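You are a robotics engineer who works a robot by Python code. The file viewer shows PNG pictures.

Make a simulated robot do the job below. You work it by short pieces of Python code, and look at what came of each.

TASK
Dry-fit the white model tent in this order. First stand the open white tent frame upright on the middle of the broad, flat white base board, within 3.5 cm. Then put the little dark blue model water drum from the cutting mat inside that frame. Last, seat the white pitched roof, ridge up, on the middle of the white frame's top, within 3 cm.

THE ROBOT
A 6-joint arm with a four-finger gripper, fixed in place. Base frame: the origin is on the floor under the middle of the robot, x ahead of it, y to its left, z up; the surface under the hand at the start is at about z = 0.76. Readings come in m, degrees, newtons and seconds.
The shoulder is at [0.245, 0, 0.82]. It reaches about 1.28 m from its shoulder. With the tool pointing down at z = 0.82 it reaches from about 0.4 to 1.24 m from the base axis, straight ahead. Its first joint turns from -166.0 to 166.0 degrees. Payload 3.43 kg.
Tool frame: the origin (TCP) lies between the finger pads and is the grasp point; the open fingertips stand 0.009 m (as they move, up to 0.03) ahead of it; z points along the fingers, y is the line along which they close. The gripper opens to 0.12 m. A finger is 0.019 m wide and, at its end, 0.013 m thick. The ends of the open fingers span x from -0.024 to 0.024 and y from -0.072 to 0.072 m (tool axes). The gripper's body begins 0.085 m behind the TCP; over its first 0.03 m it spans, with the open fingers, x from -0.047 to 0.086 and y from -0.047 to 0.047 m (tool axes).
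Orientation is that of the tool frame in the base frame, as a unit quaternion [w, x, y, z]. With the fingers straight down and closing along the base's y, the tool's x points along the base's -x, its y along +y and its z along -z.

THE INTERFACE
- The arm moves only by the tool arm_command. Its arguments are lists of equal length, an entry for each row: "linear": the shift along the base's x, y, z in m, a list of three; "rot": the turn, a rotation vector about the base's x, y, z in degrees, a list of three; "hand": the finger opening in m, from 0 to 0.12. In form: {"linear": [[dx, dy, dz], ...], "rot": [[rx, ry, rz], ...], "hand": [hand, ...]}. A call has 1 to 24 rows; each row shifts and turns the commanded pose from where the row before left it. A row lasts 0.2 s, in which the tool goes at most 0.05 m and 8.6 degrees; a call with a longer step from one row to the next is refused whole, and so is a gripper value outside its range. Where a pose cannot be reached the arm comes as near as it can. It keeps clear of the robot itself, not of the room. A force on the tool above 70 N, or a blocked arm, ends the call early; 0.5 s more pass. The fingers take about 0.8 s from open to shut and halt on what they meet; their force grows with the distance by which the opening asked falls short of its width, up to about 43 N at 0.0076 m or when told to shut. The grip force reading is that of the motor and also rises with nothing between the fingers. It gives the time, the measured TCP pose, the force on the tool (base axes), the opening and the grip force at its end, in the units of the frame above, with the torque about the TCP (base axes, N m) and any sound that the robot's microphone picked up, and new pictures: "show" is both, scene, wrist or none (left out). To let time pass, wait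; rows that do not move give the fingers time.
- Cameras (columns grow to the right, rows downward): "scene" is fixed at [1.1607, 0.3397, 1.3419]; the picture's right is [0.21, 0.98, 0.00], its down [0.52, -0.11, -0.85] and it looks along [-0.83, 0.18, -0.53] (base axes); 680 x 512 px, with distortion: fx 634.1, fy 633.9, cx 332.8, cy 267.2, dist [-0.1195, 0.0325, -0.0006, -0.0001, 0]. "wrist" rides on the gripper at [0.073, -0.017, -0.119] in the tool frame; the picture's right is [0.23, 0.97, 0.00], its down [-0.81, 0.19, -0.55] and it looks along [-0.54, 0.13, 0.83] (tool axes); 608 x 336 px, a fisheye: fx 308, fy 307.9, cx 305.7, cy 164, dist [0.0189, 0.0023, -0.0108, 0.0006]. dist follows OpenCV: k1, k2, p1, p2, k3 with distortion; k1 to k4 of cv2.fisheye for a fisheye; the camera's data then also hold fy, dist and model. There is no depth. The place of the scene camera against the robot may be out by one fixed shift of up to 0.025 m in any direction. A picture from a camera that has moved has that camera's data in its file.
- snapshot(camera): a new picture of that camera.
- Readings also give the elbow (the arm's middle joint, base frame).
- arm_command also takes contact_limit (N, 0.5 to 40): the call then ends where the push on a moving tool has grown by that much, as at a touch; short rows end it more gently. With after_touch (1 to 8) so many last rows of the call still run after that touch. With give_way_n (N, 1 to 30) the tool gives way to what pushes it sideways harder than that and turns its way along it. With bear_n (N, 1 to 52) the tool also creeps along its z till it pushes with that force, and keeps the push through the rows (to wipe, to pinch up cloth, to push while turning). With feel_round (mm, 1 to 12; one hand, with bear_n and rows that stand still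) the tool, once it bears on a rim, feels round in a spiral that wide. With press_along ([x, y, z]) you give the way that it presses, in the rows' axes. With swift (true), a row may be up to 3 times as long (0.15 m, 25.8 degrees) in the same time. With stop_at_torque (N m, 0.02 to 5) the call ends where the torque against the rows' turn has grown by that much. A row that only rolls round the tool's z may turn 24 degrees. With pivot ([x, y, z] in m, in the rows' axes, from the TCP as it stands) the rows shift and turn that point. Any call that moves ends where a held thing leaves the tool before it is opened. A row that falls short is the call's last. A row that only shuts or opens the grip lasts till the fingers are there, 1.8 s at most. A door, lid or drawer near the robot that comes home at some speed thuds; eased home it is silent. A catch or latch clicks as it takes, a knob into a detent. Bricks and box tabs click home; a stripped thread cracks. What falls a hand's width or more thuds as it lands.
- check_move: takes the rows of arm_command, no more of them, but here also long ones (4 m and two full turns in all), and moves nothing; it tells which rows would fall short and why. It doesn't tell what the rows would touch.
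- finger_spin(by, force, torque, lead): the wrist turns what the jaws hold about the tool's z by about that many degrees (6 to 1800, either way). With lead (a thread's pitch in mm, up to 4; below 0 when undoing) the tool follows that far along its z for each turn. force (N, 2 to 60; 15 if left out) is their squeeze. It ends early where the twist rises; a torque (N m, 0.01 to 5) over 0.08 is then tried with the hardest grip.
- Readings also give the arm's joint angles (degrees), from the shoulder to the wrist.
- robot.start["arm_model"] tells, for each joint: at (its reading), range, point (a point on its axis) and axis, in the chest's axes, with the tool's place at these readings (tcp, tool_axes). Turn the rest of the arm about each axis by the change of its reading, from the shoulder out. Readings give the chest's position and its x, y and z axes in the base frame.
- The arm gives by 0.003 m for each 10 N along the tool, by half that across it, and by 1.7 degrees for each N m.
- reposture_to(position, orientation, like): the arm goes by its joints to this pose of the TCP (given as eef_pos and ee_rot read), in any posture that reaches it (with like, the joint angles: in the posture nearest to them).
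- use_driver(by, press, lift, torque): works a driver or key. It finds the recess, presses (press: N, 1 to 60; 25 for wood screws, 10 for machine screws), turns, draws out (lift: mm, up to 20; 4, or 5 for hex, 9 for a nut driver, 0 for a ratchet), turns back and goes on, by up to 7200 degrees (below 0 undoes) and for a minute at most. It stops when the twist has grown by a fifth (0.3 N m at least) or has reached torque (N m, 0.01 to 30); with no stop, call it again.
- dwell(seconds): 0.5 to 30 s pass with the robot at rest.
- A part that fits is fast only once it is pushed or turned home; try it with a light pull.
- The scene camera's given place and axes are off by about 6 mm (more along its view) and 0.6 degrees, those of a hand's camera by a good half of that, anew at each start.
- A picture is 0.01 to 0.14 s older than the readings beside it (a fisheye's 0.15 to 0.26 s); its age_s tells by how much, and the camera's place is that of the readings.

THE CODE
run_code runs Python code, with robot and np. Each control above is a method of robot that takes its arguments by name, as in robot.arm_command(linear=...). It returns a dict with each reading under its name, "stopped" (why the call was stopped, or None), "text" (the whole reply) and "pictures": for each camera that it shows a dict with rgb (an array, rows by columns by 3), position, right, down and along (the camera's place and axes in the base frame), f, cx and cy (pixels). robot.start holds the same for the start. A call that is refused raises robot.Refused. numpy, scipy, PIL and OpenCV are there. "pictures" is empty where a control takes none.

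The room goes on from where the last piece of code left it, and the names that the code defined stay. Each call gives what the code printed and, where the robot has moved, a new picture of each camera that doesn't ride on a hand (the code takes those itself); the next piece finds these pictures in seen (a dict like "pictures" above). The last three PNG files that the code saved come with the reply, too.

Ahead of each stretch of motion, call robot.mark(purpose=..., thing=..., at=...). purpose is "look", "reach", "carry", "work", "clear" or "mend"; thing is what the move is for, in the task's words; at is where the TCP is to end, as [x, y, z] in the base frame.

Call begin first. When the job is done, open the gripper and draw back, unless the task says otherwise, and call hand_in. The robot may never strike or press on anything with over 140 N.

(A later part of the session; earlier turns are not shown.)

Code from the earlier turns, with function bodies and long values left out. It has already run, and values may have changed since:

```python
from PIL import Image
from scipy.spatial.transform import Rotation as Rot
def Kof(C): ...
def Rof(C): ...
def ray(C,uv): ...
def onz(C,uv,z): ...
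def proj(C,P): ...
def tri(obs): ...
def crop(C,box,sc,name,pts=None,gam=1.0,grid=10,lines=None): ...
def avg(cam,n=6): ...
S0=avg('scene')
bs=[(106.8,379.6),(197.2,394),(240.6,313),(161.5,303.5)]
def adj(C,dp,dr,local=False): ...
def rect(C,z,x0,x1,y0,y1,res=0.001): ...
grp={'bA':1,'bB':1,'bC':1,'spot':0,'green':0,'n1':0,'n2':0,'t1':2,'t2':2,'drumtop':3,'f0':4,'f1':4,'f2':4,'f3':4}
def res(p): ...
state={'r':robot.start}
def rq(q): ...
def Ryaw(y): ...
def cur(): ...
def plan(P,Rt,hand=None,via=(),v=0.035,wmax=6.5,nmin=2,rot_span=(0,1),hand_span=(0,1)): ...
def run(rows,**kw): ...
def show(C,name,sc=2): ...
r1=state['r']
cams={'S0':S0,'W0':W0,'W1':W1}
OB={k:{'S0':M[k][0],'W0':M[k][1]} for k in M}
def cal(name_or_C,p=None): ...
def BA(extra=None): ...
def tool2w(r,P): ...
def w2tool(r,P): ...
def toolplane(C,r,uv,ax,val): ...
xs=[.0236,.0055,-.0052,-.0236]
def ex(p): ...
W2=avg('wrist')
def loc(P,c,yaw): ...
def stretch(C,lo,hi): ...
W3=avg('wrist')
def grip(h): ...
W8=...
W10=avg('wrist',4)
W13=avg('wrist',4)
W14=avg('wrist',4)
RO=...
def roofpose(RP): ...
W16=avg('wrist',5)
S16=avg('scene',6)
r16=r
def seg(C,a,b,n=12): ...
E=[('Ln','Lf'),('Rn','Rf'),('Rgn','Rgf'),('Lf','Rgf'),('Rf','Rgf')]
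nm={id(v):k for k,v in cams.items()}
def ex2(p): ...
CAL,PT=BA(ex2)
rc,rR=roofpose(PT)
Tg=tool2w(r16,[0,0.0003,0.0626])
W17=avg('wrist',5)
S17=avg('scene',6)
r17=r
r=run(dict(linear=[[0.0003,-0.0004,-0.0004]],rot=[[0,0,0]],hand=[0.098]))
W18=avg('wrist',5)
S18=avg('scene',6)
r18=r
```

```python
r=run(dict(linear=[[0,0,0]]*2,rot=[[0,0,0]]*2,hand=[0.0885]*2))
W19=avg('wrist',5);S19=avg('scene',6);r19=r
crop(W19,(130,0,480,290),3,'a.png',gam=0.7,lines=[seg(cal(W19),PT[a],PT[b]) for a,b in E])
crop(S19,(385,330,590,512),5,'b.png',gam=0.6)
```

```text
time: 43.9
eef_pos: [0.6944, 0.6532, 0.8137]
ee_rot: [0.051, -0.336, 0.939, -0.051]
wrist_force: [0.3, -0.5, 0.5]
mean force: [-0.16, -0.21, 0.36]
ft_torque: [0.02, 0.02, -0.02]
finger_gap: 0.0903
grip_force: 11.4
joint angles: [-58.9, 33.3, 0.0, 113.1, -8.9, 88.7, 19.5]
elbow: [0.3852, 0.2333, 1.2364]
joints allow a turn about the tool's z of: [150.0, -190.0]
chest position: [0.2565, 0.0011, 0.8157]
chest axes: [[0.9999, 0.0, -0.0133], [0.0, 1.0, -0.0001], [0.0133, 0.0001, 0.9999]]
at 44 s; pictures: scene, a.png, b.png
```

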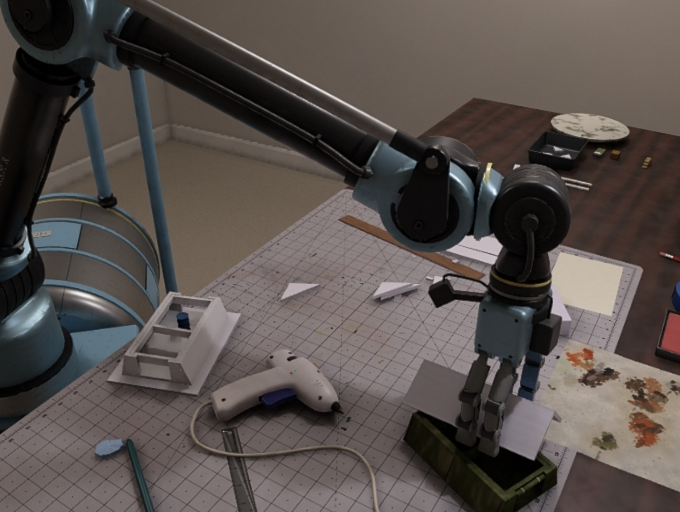

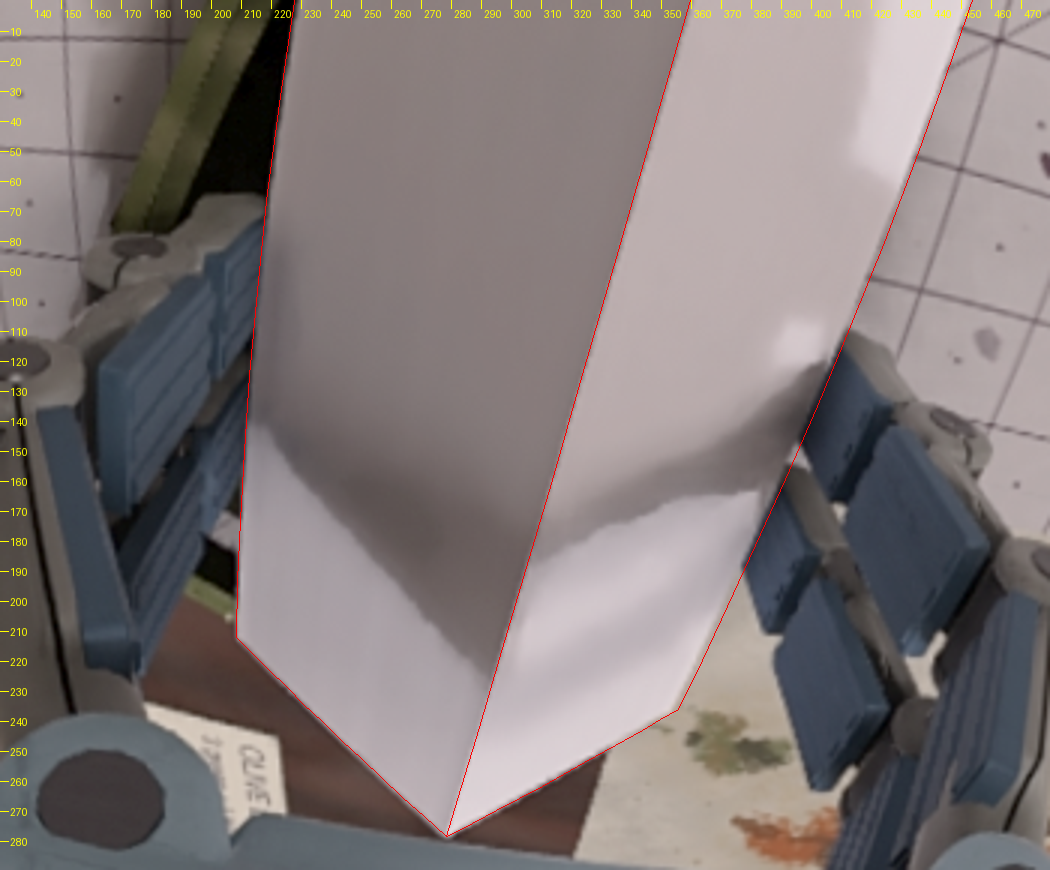

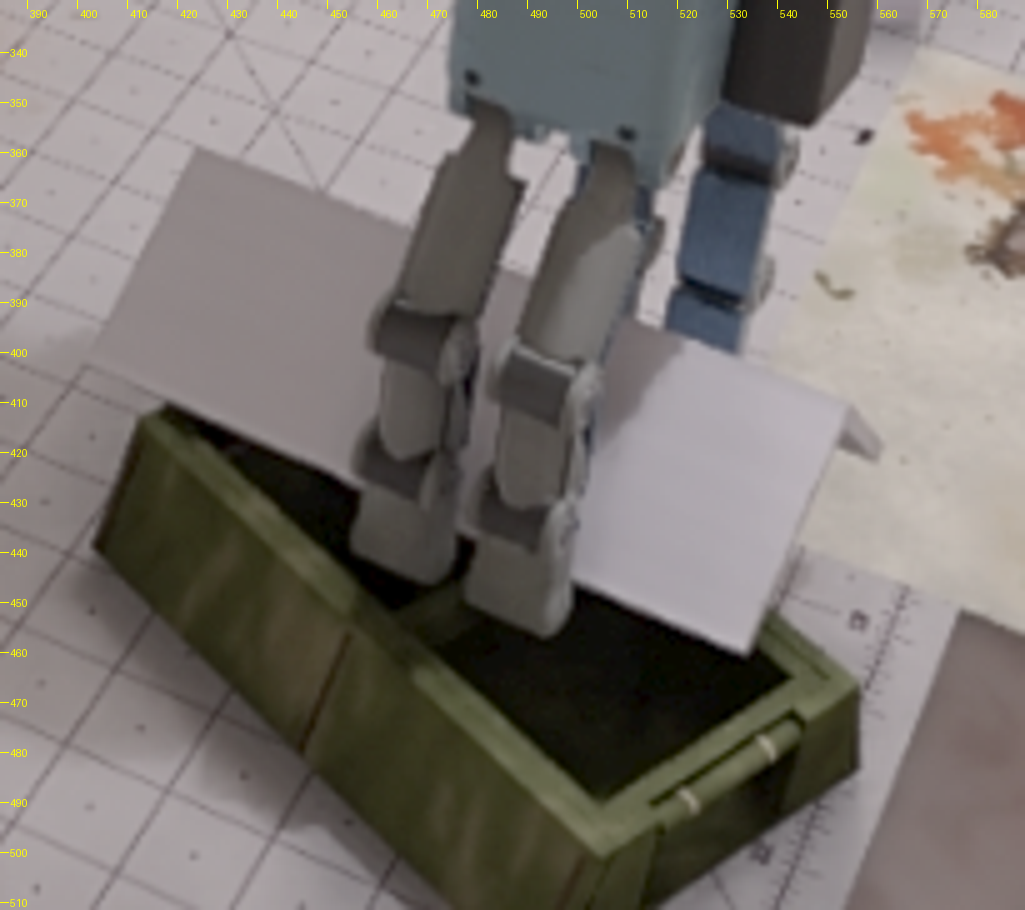

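```python
RT={k:w2tool(r19,PT[k]) for k in RO if k!='gb0'}
ct=(RT['Ln']+RT['Lf']+RT['Rn']+RT['Rf'])/4;Rrel=rq(r19['ee_rot']).inv()*rR
# frame top from both cameras
zt=CAL[16]+0.0045
a=onz(cal(S16),[(168.7,290.7),(218,296.3),(180,362.7),(123.5,355)],zt);d=a[2]+a[3]-a[0]-a[1];print(a.mean(0),np.degrees(np.arctan2(d[1],d[0])))
b=onz(cal(W14),[(240.5,26),(418.5,70),(327,276)],zt);print(b,(b[0]+b[2])/2,np.degrees(np.arctan2(*(b[2]-b[1])[1::-1])))
Fc2=np.array([0.4297,0.2905,0.8025]);Rgoal=Rot.from_euler('z',-24,degrees=True)*Rrel.inv();Tgoal=Fc2-Rgoal.apply(ct);print(ct,Tgoal)
robot.mark(purpose='carry',thing='white pitched roof',at=Tgoal.tolist())
p,_=cur()
r=run(plan(p+[-0.004,0,0.05],None,None,v=0.016))
W20=avg('wrist',4);S20=avg('scene',4);r20=r
crop(W20,(130,0,480,290),3,'a.png',gam=0.7,lines=[seg(cal(W20),tool2w(r20,RT[a]),tool2w(r20,RT[b])) for a,b in E])
crop(S20,(385,300,590,512),5,'b.png',gam=0.6)
```

```text
[0.4297 0.2901 0.8015] -23.211840130720702
[[0.3442 0.2858 0.8015]
 [0.3762 0.3579 0.8015]
 [0.5145 0.2964 0.8015]] [0.4293 0.2911 0.8015] -23.959693641966773
[ 0.0191 -0.0004  0.0133] [0.4472 0.283  0.8159]
time: 45.2
eef_pos: [0.6904, 0.6523, 0.8643]
ee_rot: [0.051, -0.336, 0.939, -0.051]
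wrist_force: [-0.6, 0.6, -0.2]
ft_torque: [0.0, 0.0, 0.01]
finger_gap: 0.0903
grip_force: 9.0
joint angles: [-59.1, 31.0, 0.0, 107.7, -8.9, 88.8, 19.7]
elbow: [0.378, 0.2196, 1.2458]
joints allow a turn about the tool's z of: [150.0, -190.0]
chest position: [0.2565, 0.0011, 0.8158]
chest axes: [[0.9999, 0.0, -0.0133], [0.0, 1.0, -0.0001], [0.0133, 0.0001, 0.9999]]
at 45 s; pictures: scene, a.png, b.png
```

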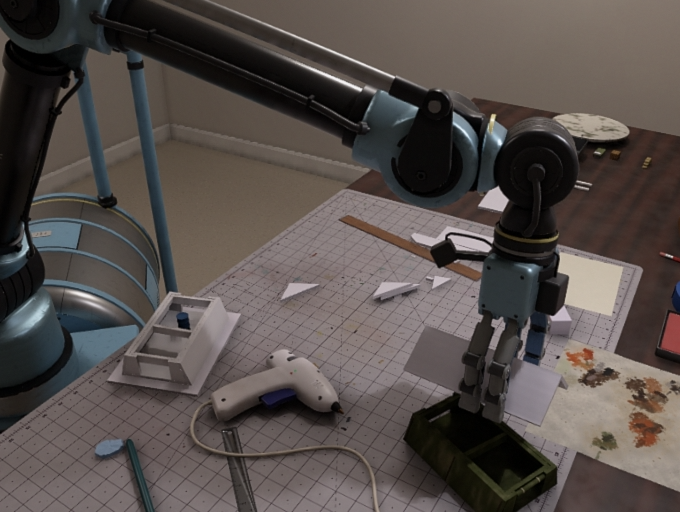

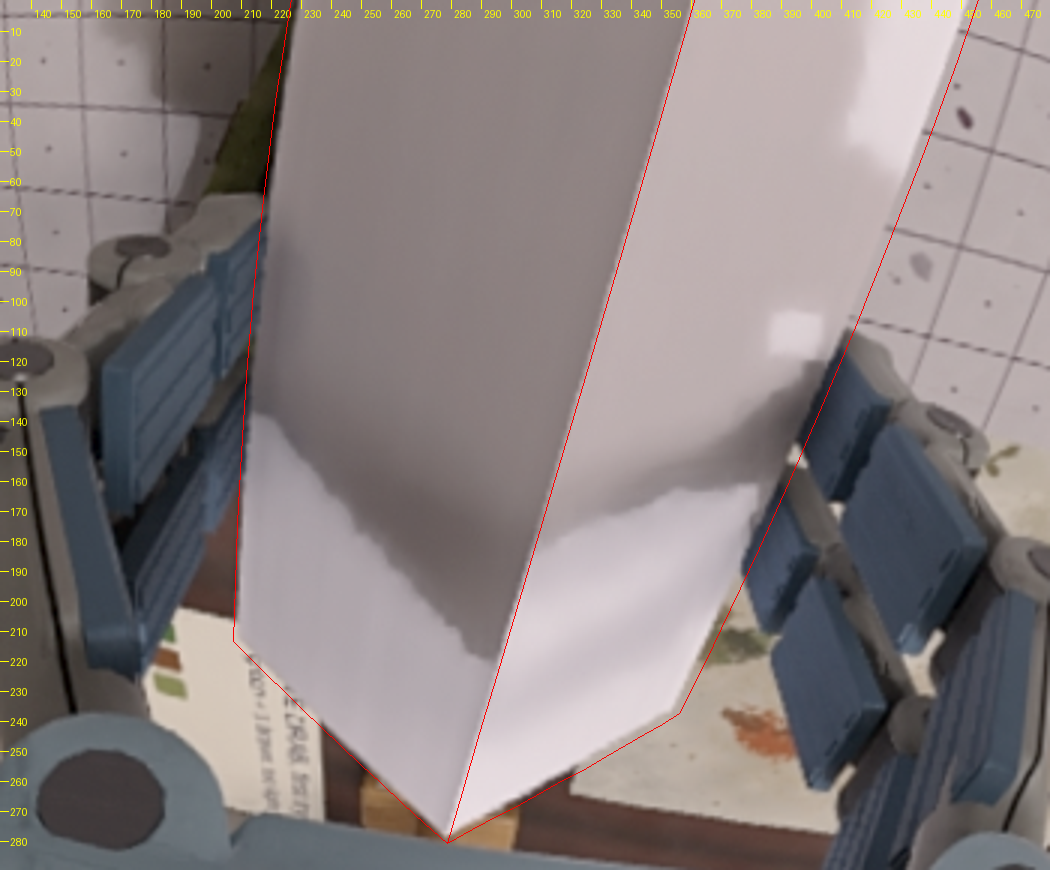

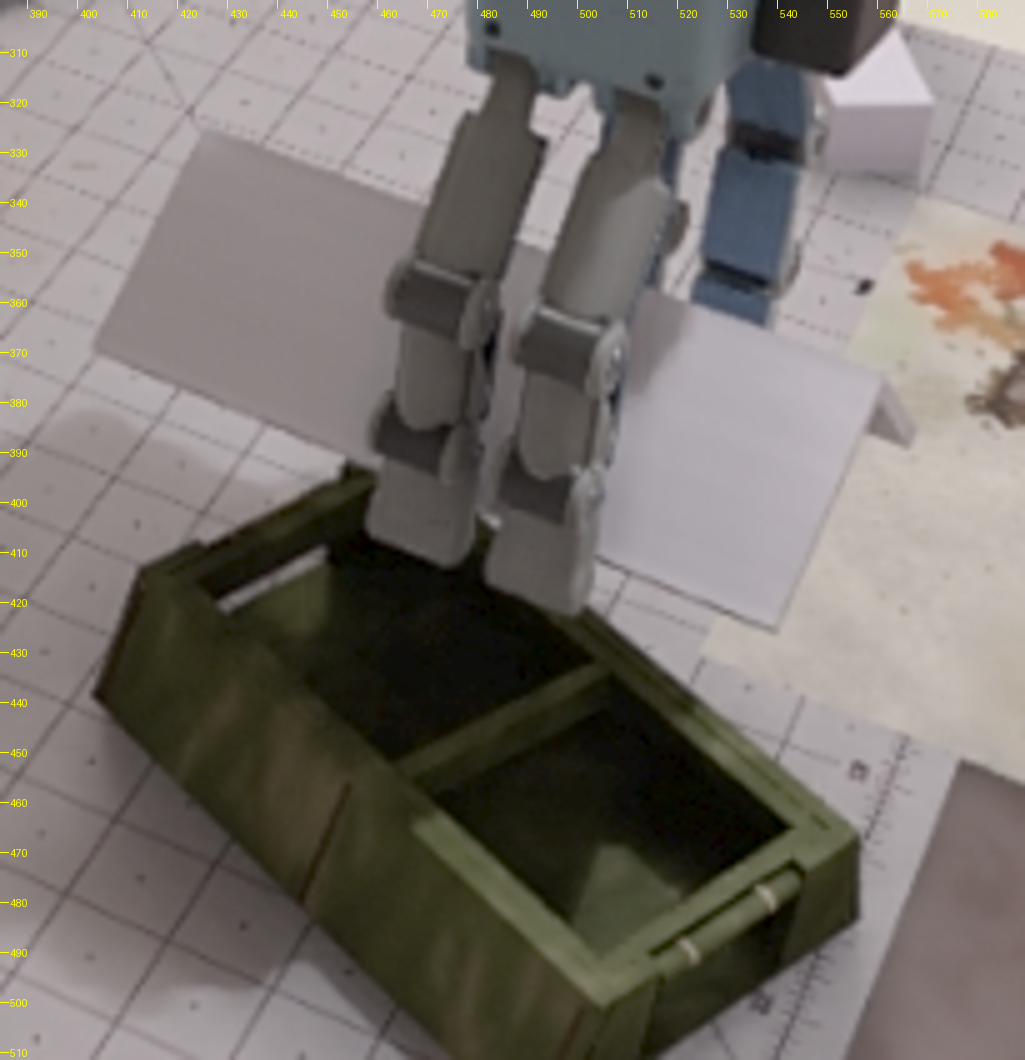

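```python
rows=plan(Tgoal+[0,0,0.028],Rgoal,None,via=[[0.67,0.62,0.905],Tgoal+[0,0,0.095]],v=0.036,rot_span=(0.03,0.85))
c=robot.check_move(**rows)['text'];print(c,len(rows['hand']))
if 'every row' in c: r=run(rows)
W21=avg('wrist',4);S21=avg('scene',6);r21=r
crop(W21,(130,0,480,290),3,'a.png',gam=0.7,lines=[seg(cal(W21),tool2w(r21,RT[a]),tool2w(r21,RT[b])) for a,b in E])
crop(S21,(85,240,265,410),7,'b.png',gam=0.8,pts=proj(cal(S21),tool2w(r21,list(RT.values()))))
print(tool2w(r21,ct),(rq(r21['ee_rot'])*Rrel).as_euler('ZYX',degrees=True))
```

```text
every row is in reach 17
time: 48.9
eef_pos: [0.4476, 0.2841, 0.8429]
ee_rot: [0.004, 0.209, 0.978, -0.001]
wrist_force: [-0.2, 0.4, 0.5]
ft_torque: [0.0, 0.01, -0.03]
finger_gap: 0.0903
grip_force: 9.8
joint angles: [-56.8, -17.9, 0.0, 117.2, -1.1, 89.5, 80.9]
elbow: [0.1592, -0.128, 1.2938]
joints allow a turn about the tool's z of: [90.0, -250.0]
chest position: [0.2565, 0.0011, 0.8158]
chest axes: [[0.9999, 0.0, -0.0133], [0.0, 1.0, 0.0], [0.0133, 0.0, 0.9999]]
[0.4301 0.2915 0.8294] [-23.693   -0.2042   0.0827]
at 49 s; pictures: scene, a.png, b.png
```

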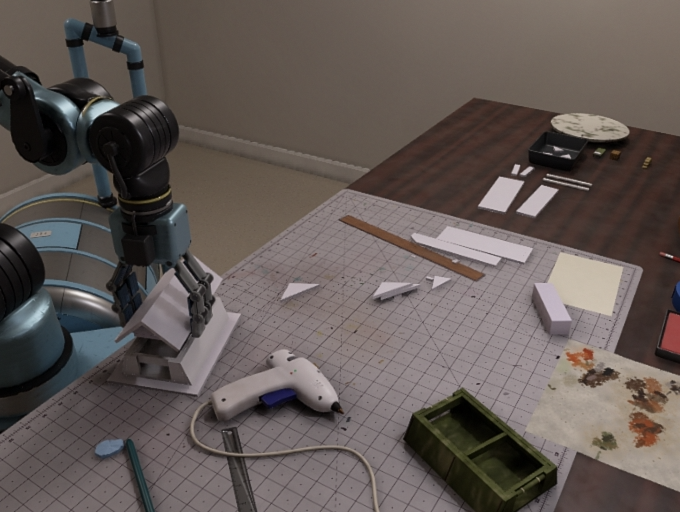

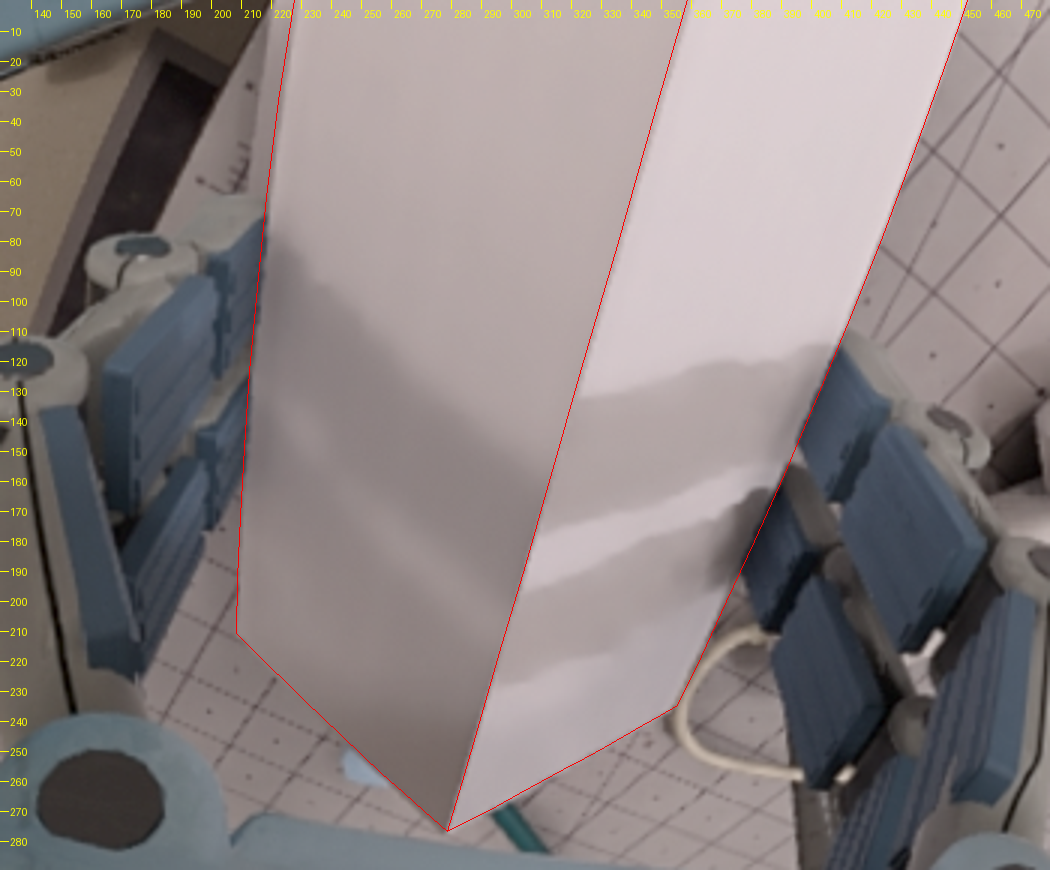

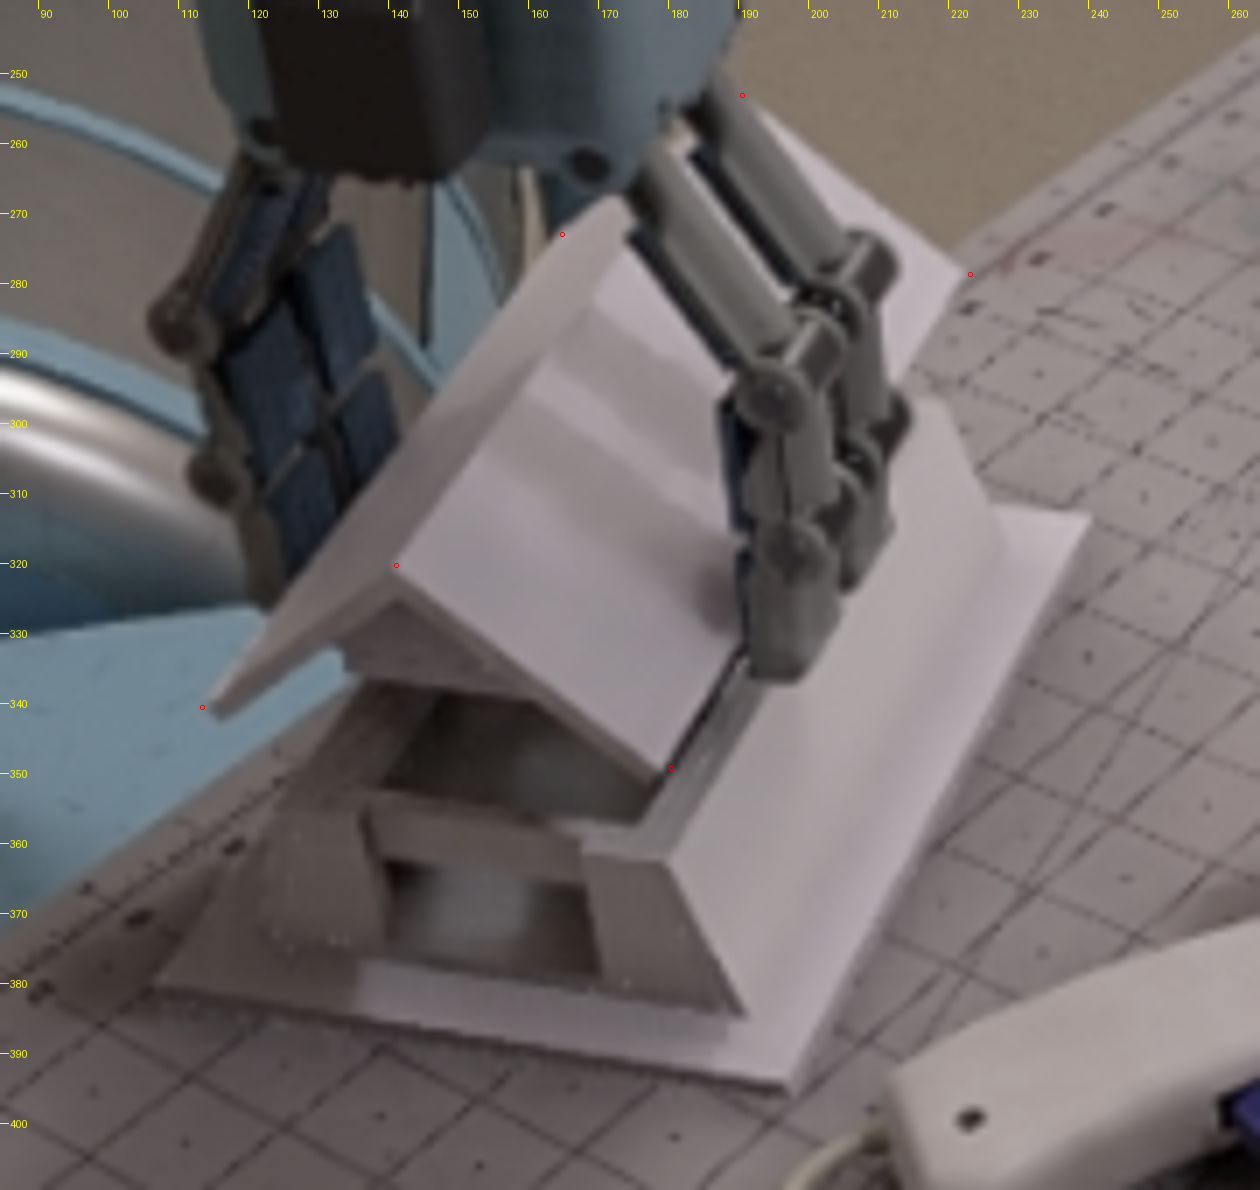

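```python
r=run(plan([0.4476,0.2835,0.811],None,None,v=0.009),contact_limit=2)
W22=avg('wrist',4);S22=avg('scene',6);r22=r
crop(W22,(130,0,480,290),3,'a.png',gam=0.7,lines=[seg(cal(W22),tool2w(r22,RT[a]),tool2w(r22,RT[b])) for a,b in E])
crop(S22,(85,240,265,410),7,'b.png',gam=0.8)
print(tool2w(r22,ct),(rq(r22['ee_rot'])*Rrel).as_euler('ZYX',degrees=True))
```

```text
time: 50.8
eef_pos: [0.4459, 0.2825, 0.8174]
ee_rot: [0.004, 0.209, 0.978, -0.001]
wrist_force: [0.2, -0.3, -0.1]
ft_torque: [0.05, 0.0, 0.03]
finger_gap: 0.09
grip_force: 8.9
joint angles: [-56.7, -15.9, 0.0, 121.8, -1.1, 89.6, 80.8]
elbow: [0.1695, -0.1129, 1.3022]
joints allow a turn about the tool's z of: [90.0, -250.0]
chest position: [0.2564, 0.0011, 0.8158]
chest axes: [[0.9999, 0.0, -0.0132], [0.0, 1.0, 0.0], [0.0132, 0.0, 0.9999]]
stopped in row 5: the force on the tool changed by as much as was asked; the commanded pose now lies on the row's line, as far along as the tool got
[0.4284 0.2899 0.8039] [-23.693   -0.2042   0.0827]
at 51 s; pictures: scene, a.png, b.png
```

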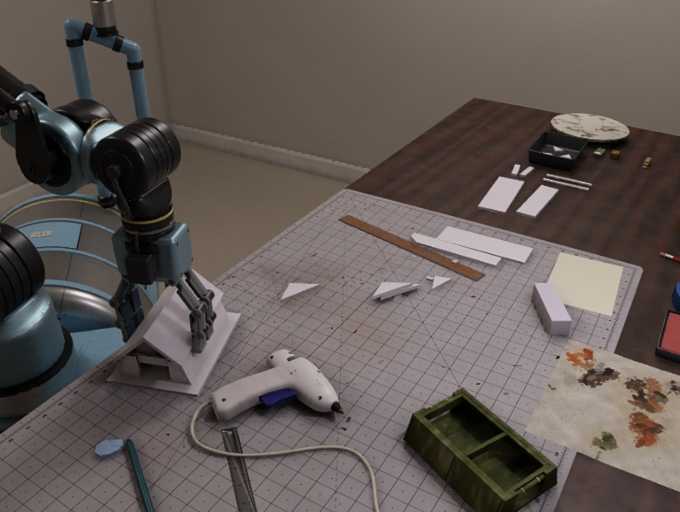

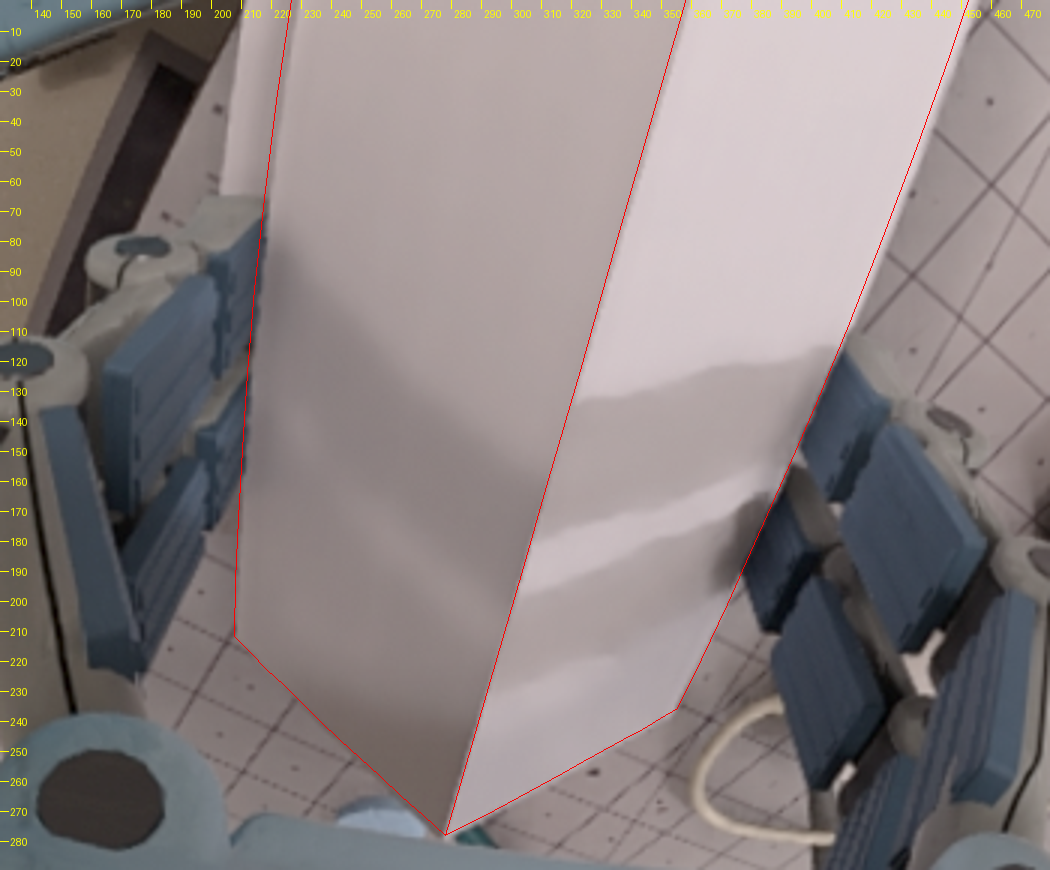

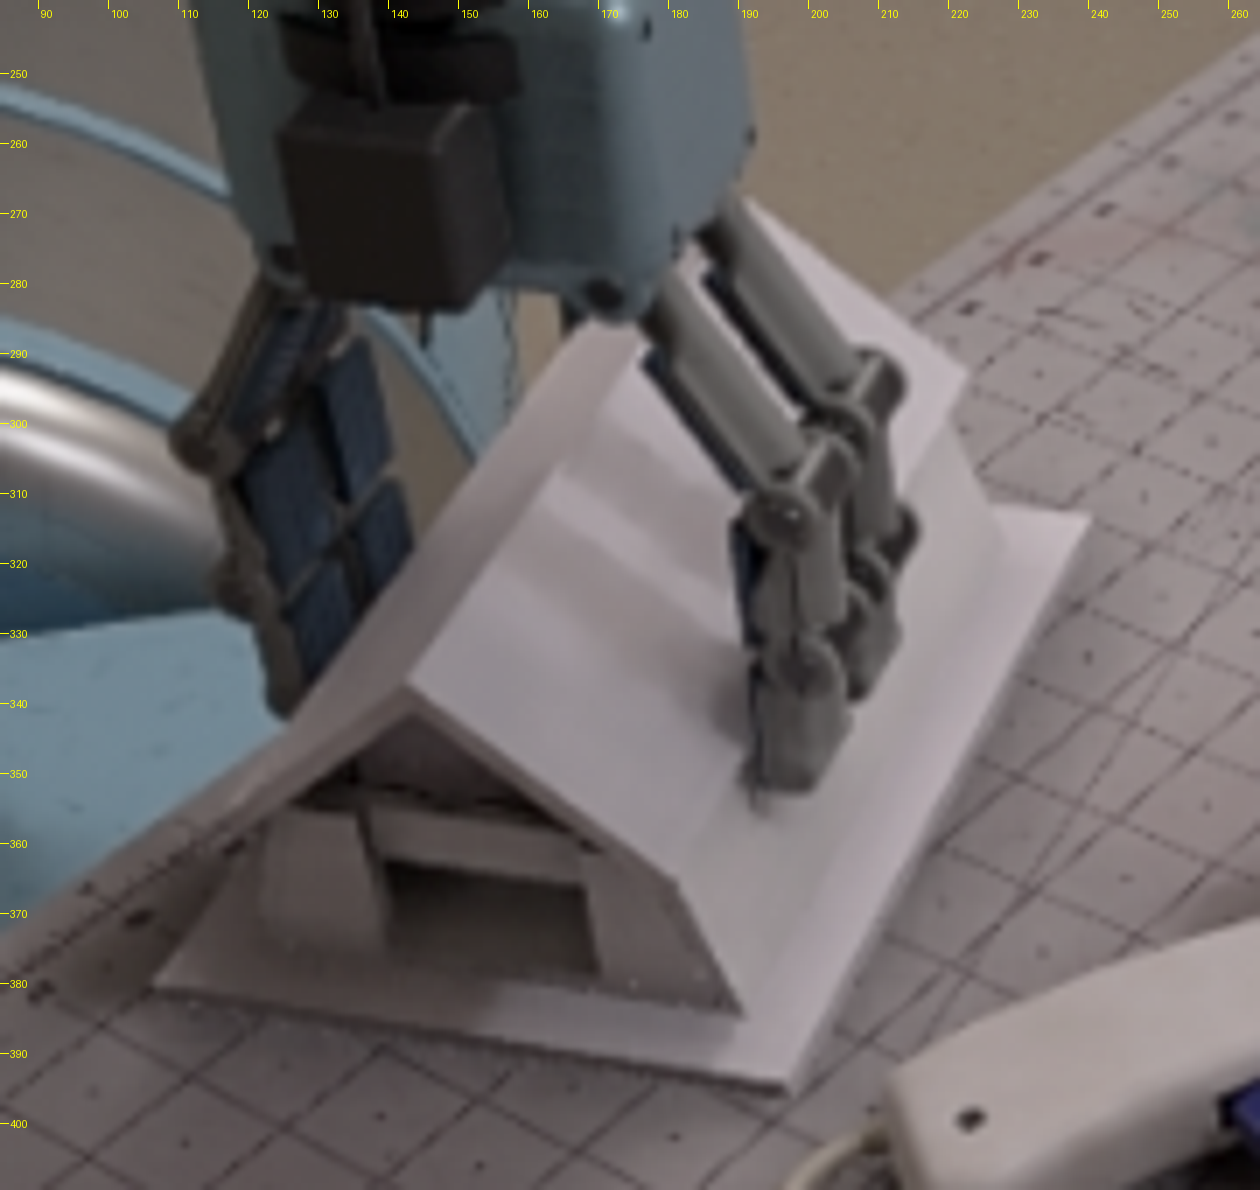

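```python
robot.mark(purpose='clear',thing='white pitched roof',at=[0.446,0.283,0.96])
r=run(dict(linear=[[0,0,z] for z in (0,0.006,0.015,0.025,0.032,0.032,0.022,0.01)],rot=[[0,0,0]]*8,hand=[0.12]*8))
W23=avg('wrist',5);S23=avg('scene',6);r23=r
show(W23,'w.png');crop(S23,(85,240,265,410),7,'b.png',gam=0.8)
D=np.abs(S23['rgb'].astype(float)-S0['rgb']).mean(2);Image.fromarray(np.clip(D*5,0,255).astype(np.uint8)).resize((1360,1024)).save('d.png')
```

```text
time: 53.1
eef_pos: [0.4457, 0.2809, 0.9605]
ee_rot: [0.003, 0.209, 0.978, -0.001]
wrist_force: [-0.6, 0.3, 0.2]
ft_torque: [-0.01, 0.01, -0.02]
finger_gap: 0.1196
grip_force: 0.0
joint angles: [-56.9, -23.7, 0.0, 98.7, -1.0, 89.6, 81.0]
elbow: [0.1371, -0.1687, 1.2773]
joints allow a turn about the tool's z of: [90.0, -250.0]
chest position: [0.2564, 0.0011, 0.8158]
chest axes: [[0.9999, 0.0, -0.0132], [0.0, 1.0, 0.0], [0.0132, 0.0, 0.9999]]
at 53 s; pictures: scene, w.png, b.png, d.png
```

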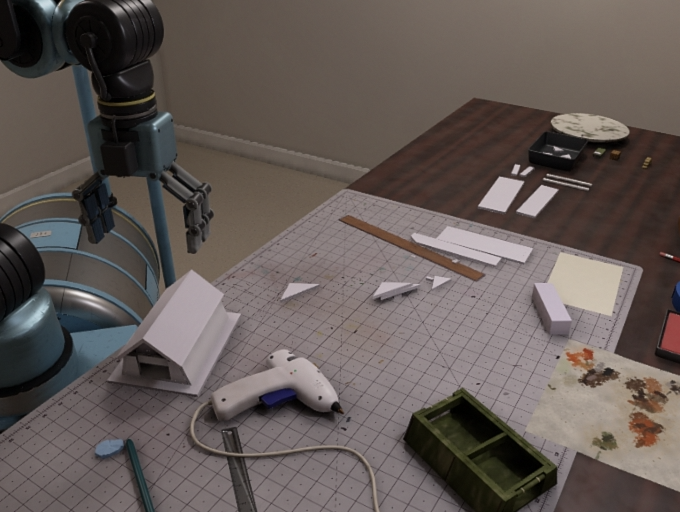

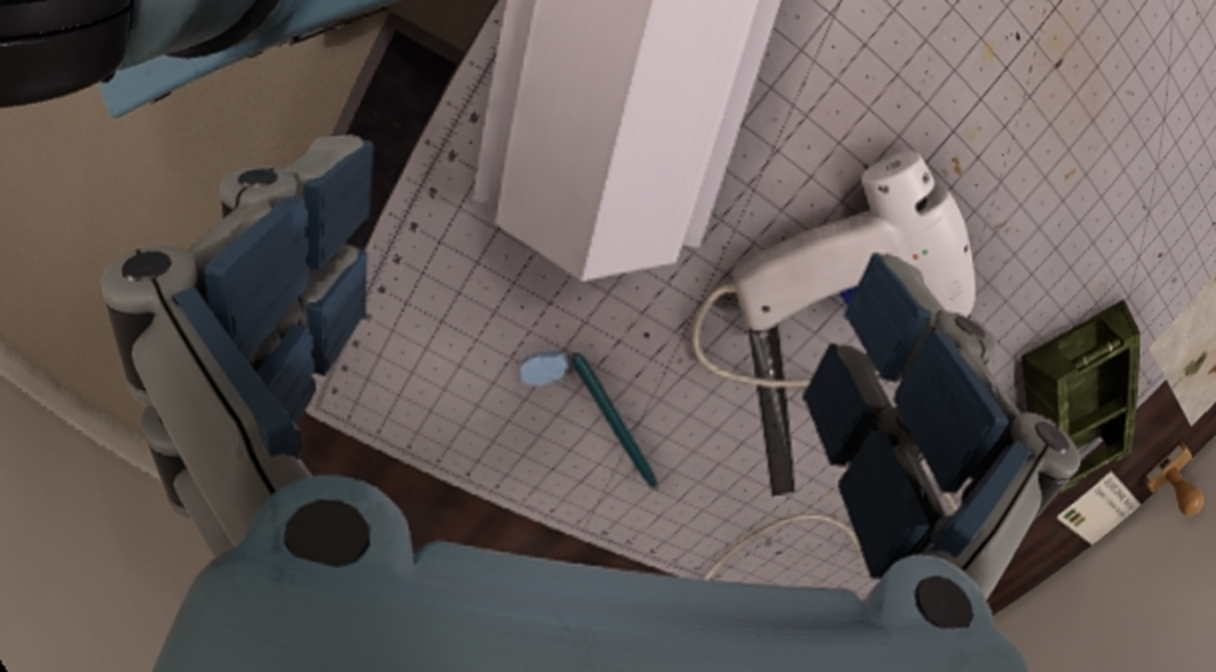

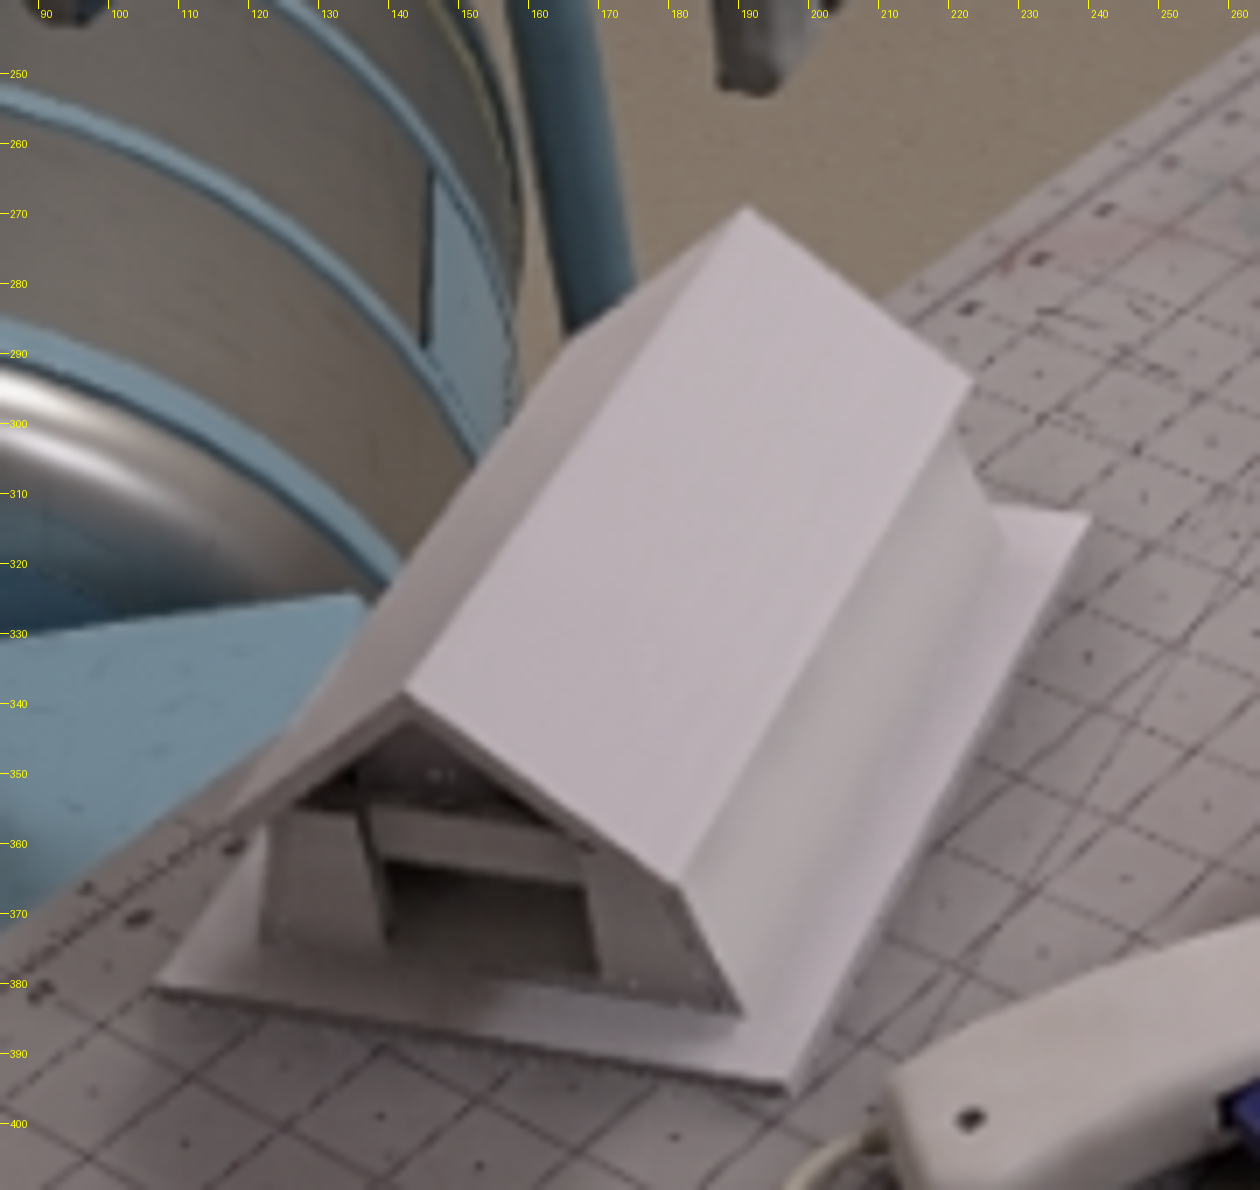

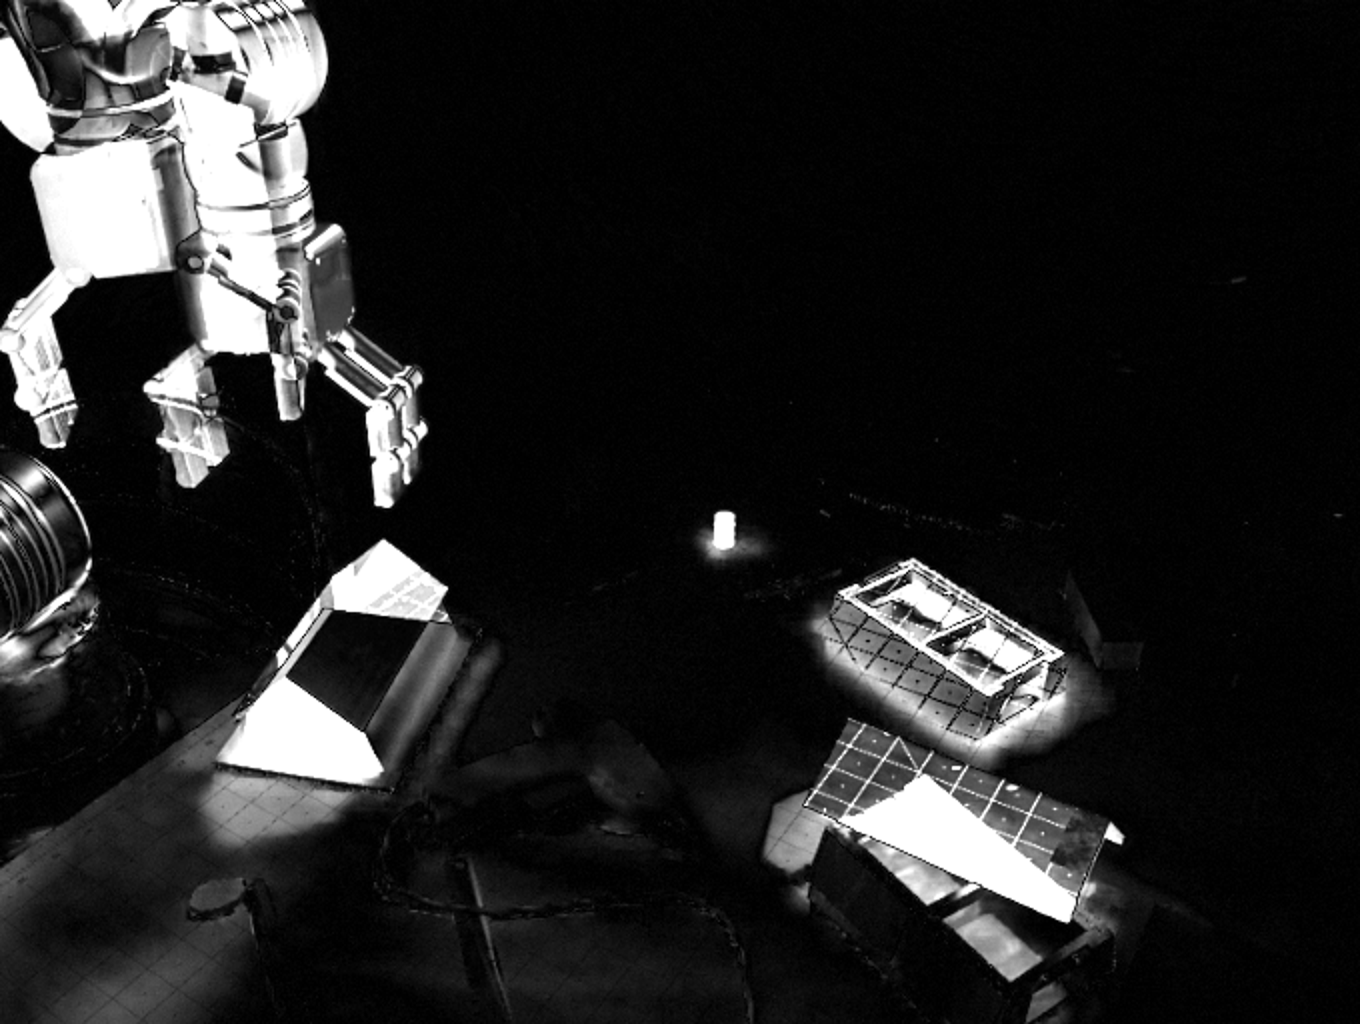

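```python
rf,e=tri([(cal(S23),(142.3,338)),(cal(W23),(291.7,140))]);print(rf,e)
print([tri([(cal(S23),a),(cal(W23),b)])[0] for a,b in [((115.5,357),(247.5,111.5)),((181.5,366),(338,130.7))]])
rg=onz(cal(S23),[(142.3,338),(191.2,268.7)],rf[2]).mean(0)
bc=onz(cal(S0),bs,CAL[13]).mean(0)
fc=onz(cal(S16),[(168.7,290.7),(218,296.3),(180,362.7),(123.5,355)],CAL[16]+0.0046).mean(0)
print(bc,fc,rg,np.linalg.norm((fc-bc)[:2]),np.linalg.norm((rg-fc)[:2]))
```

```text
[0.5047 0.2551 0.8408] [array([-0.,  0.]), array([0., 0.])]
[array([0.486 , 0.2129, 0.8018]), array([0.5239, 0.2979, 0.8026])]
[0.4301 0.2905 0.765 ] [0.4298 0.2901 0.8016] [0.4289 0.2888 0.8408] 0.0005185066491798939 0.0016288950587962923
at 53 s; pictures: none, as the robot has not moved
```

Request:
hand_in()

```text
Handed in.
```

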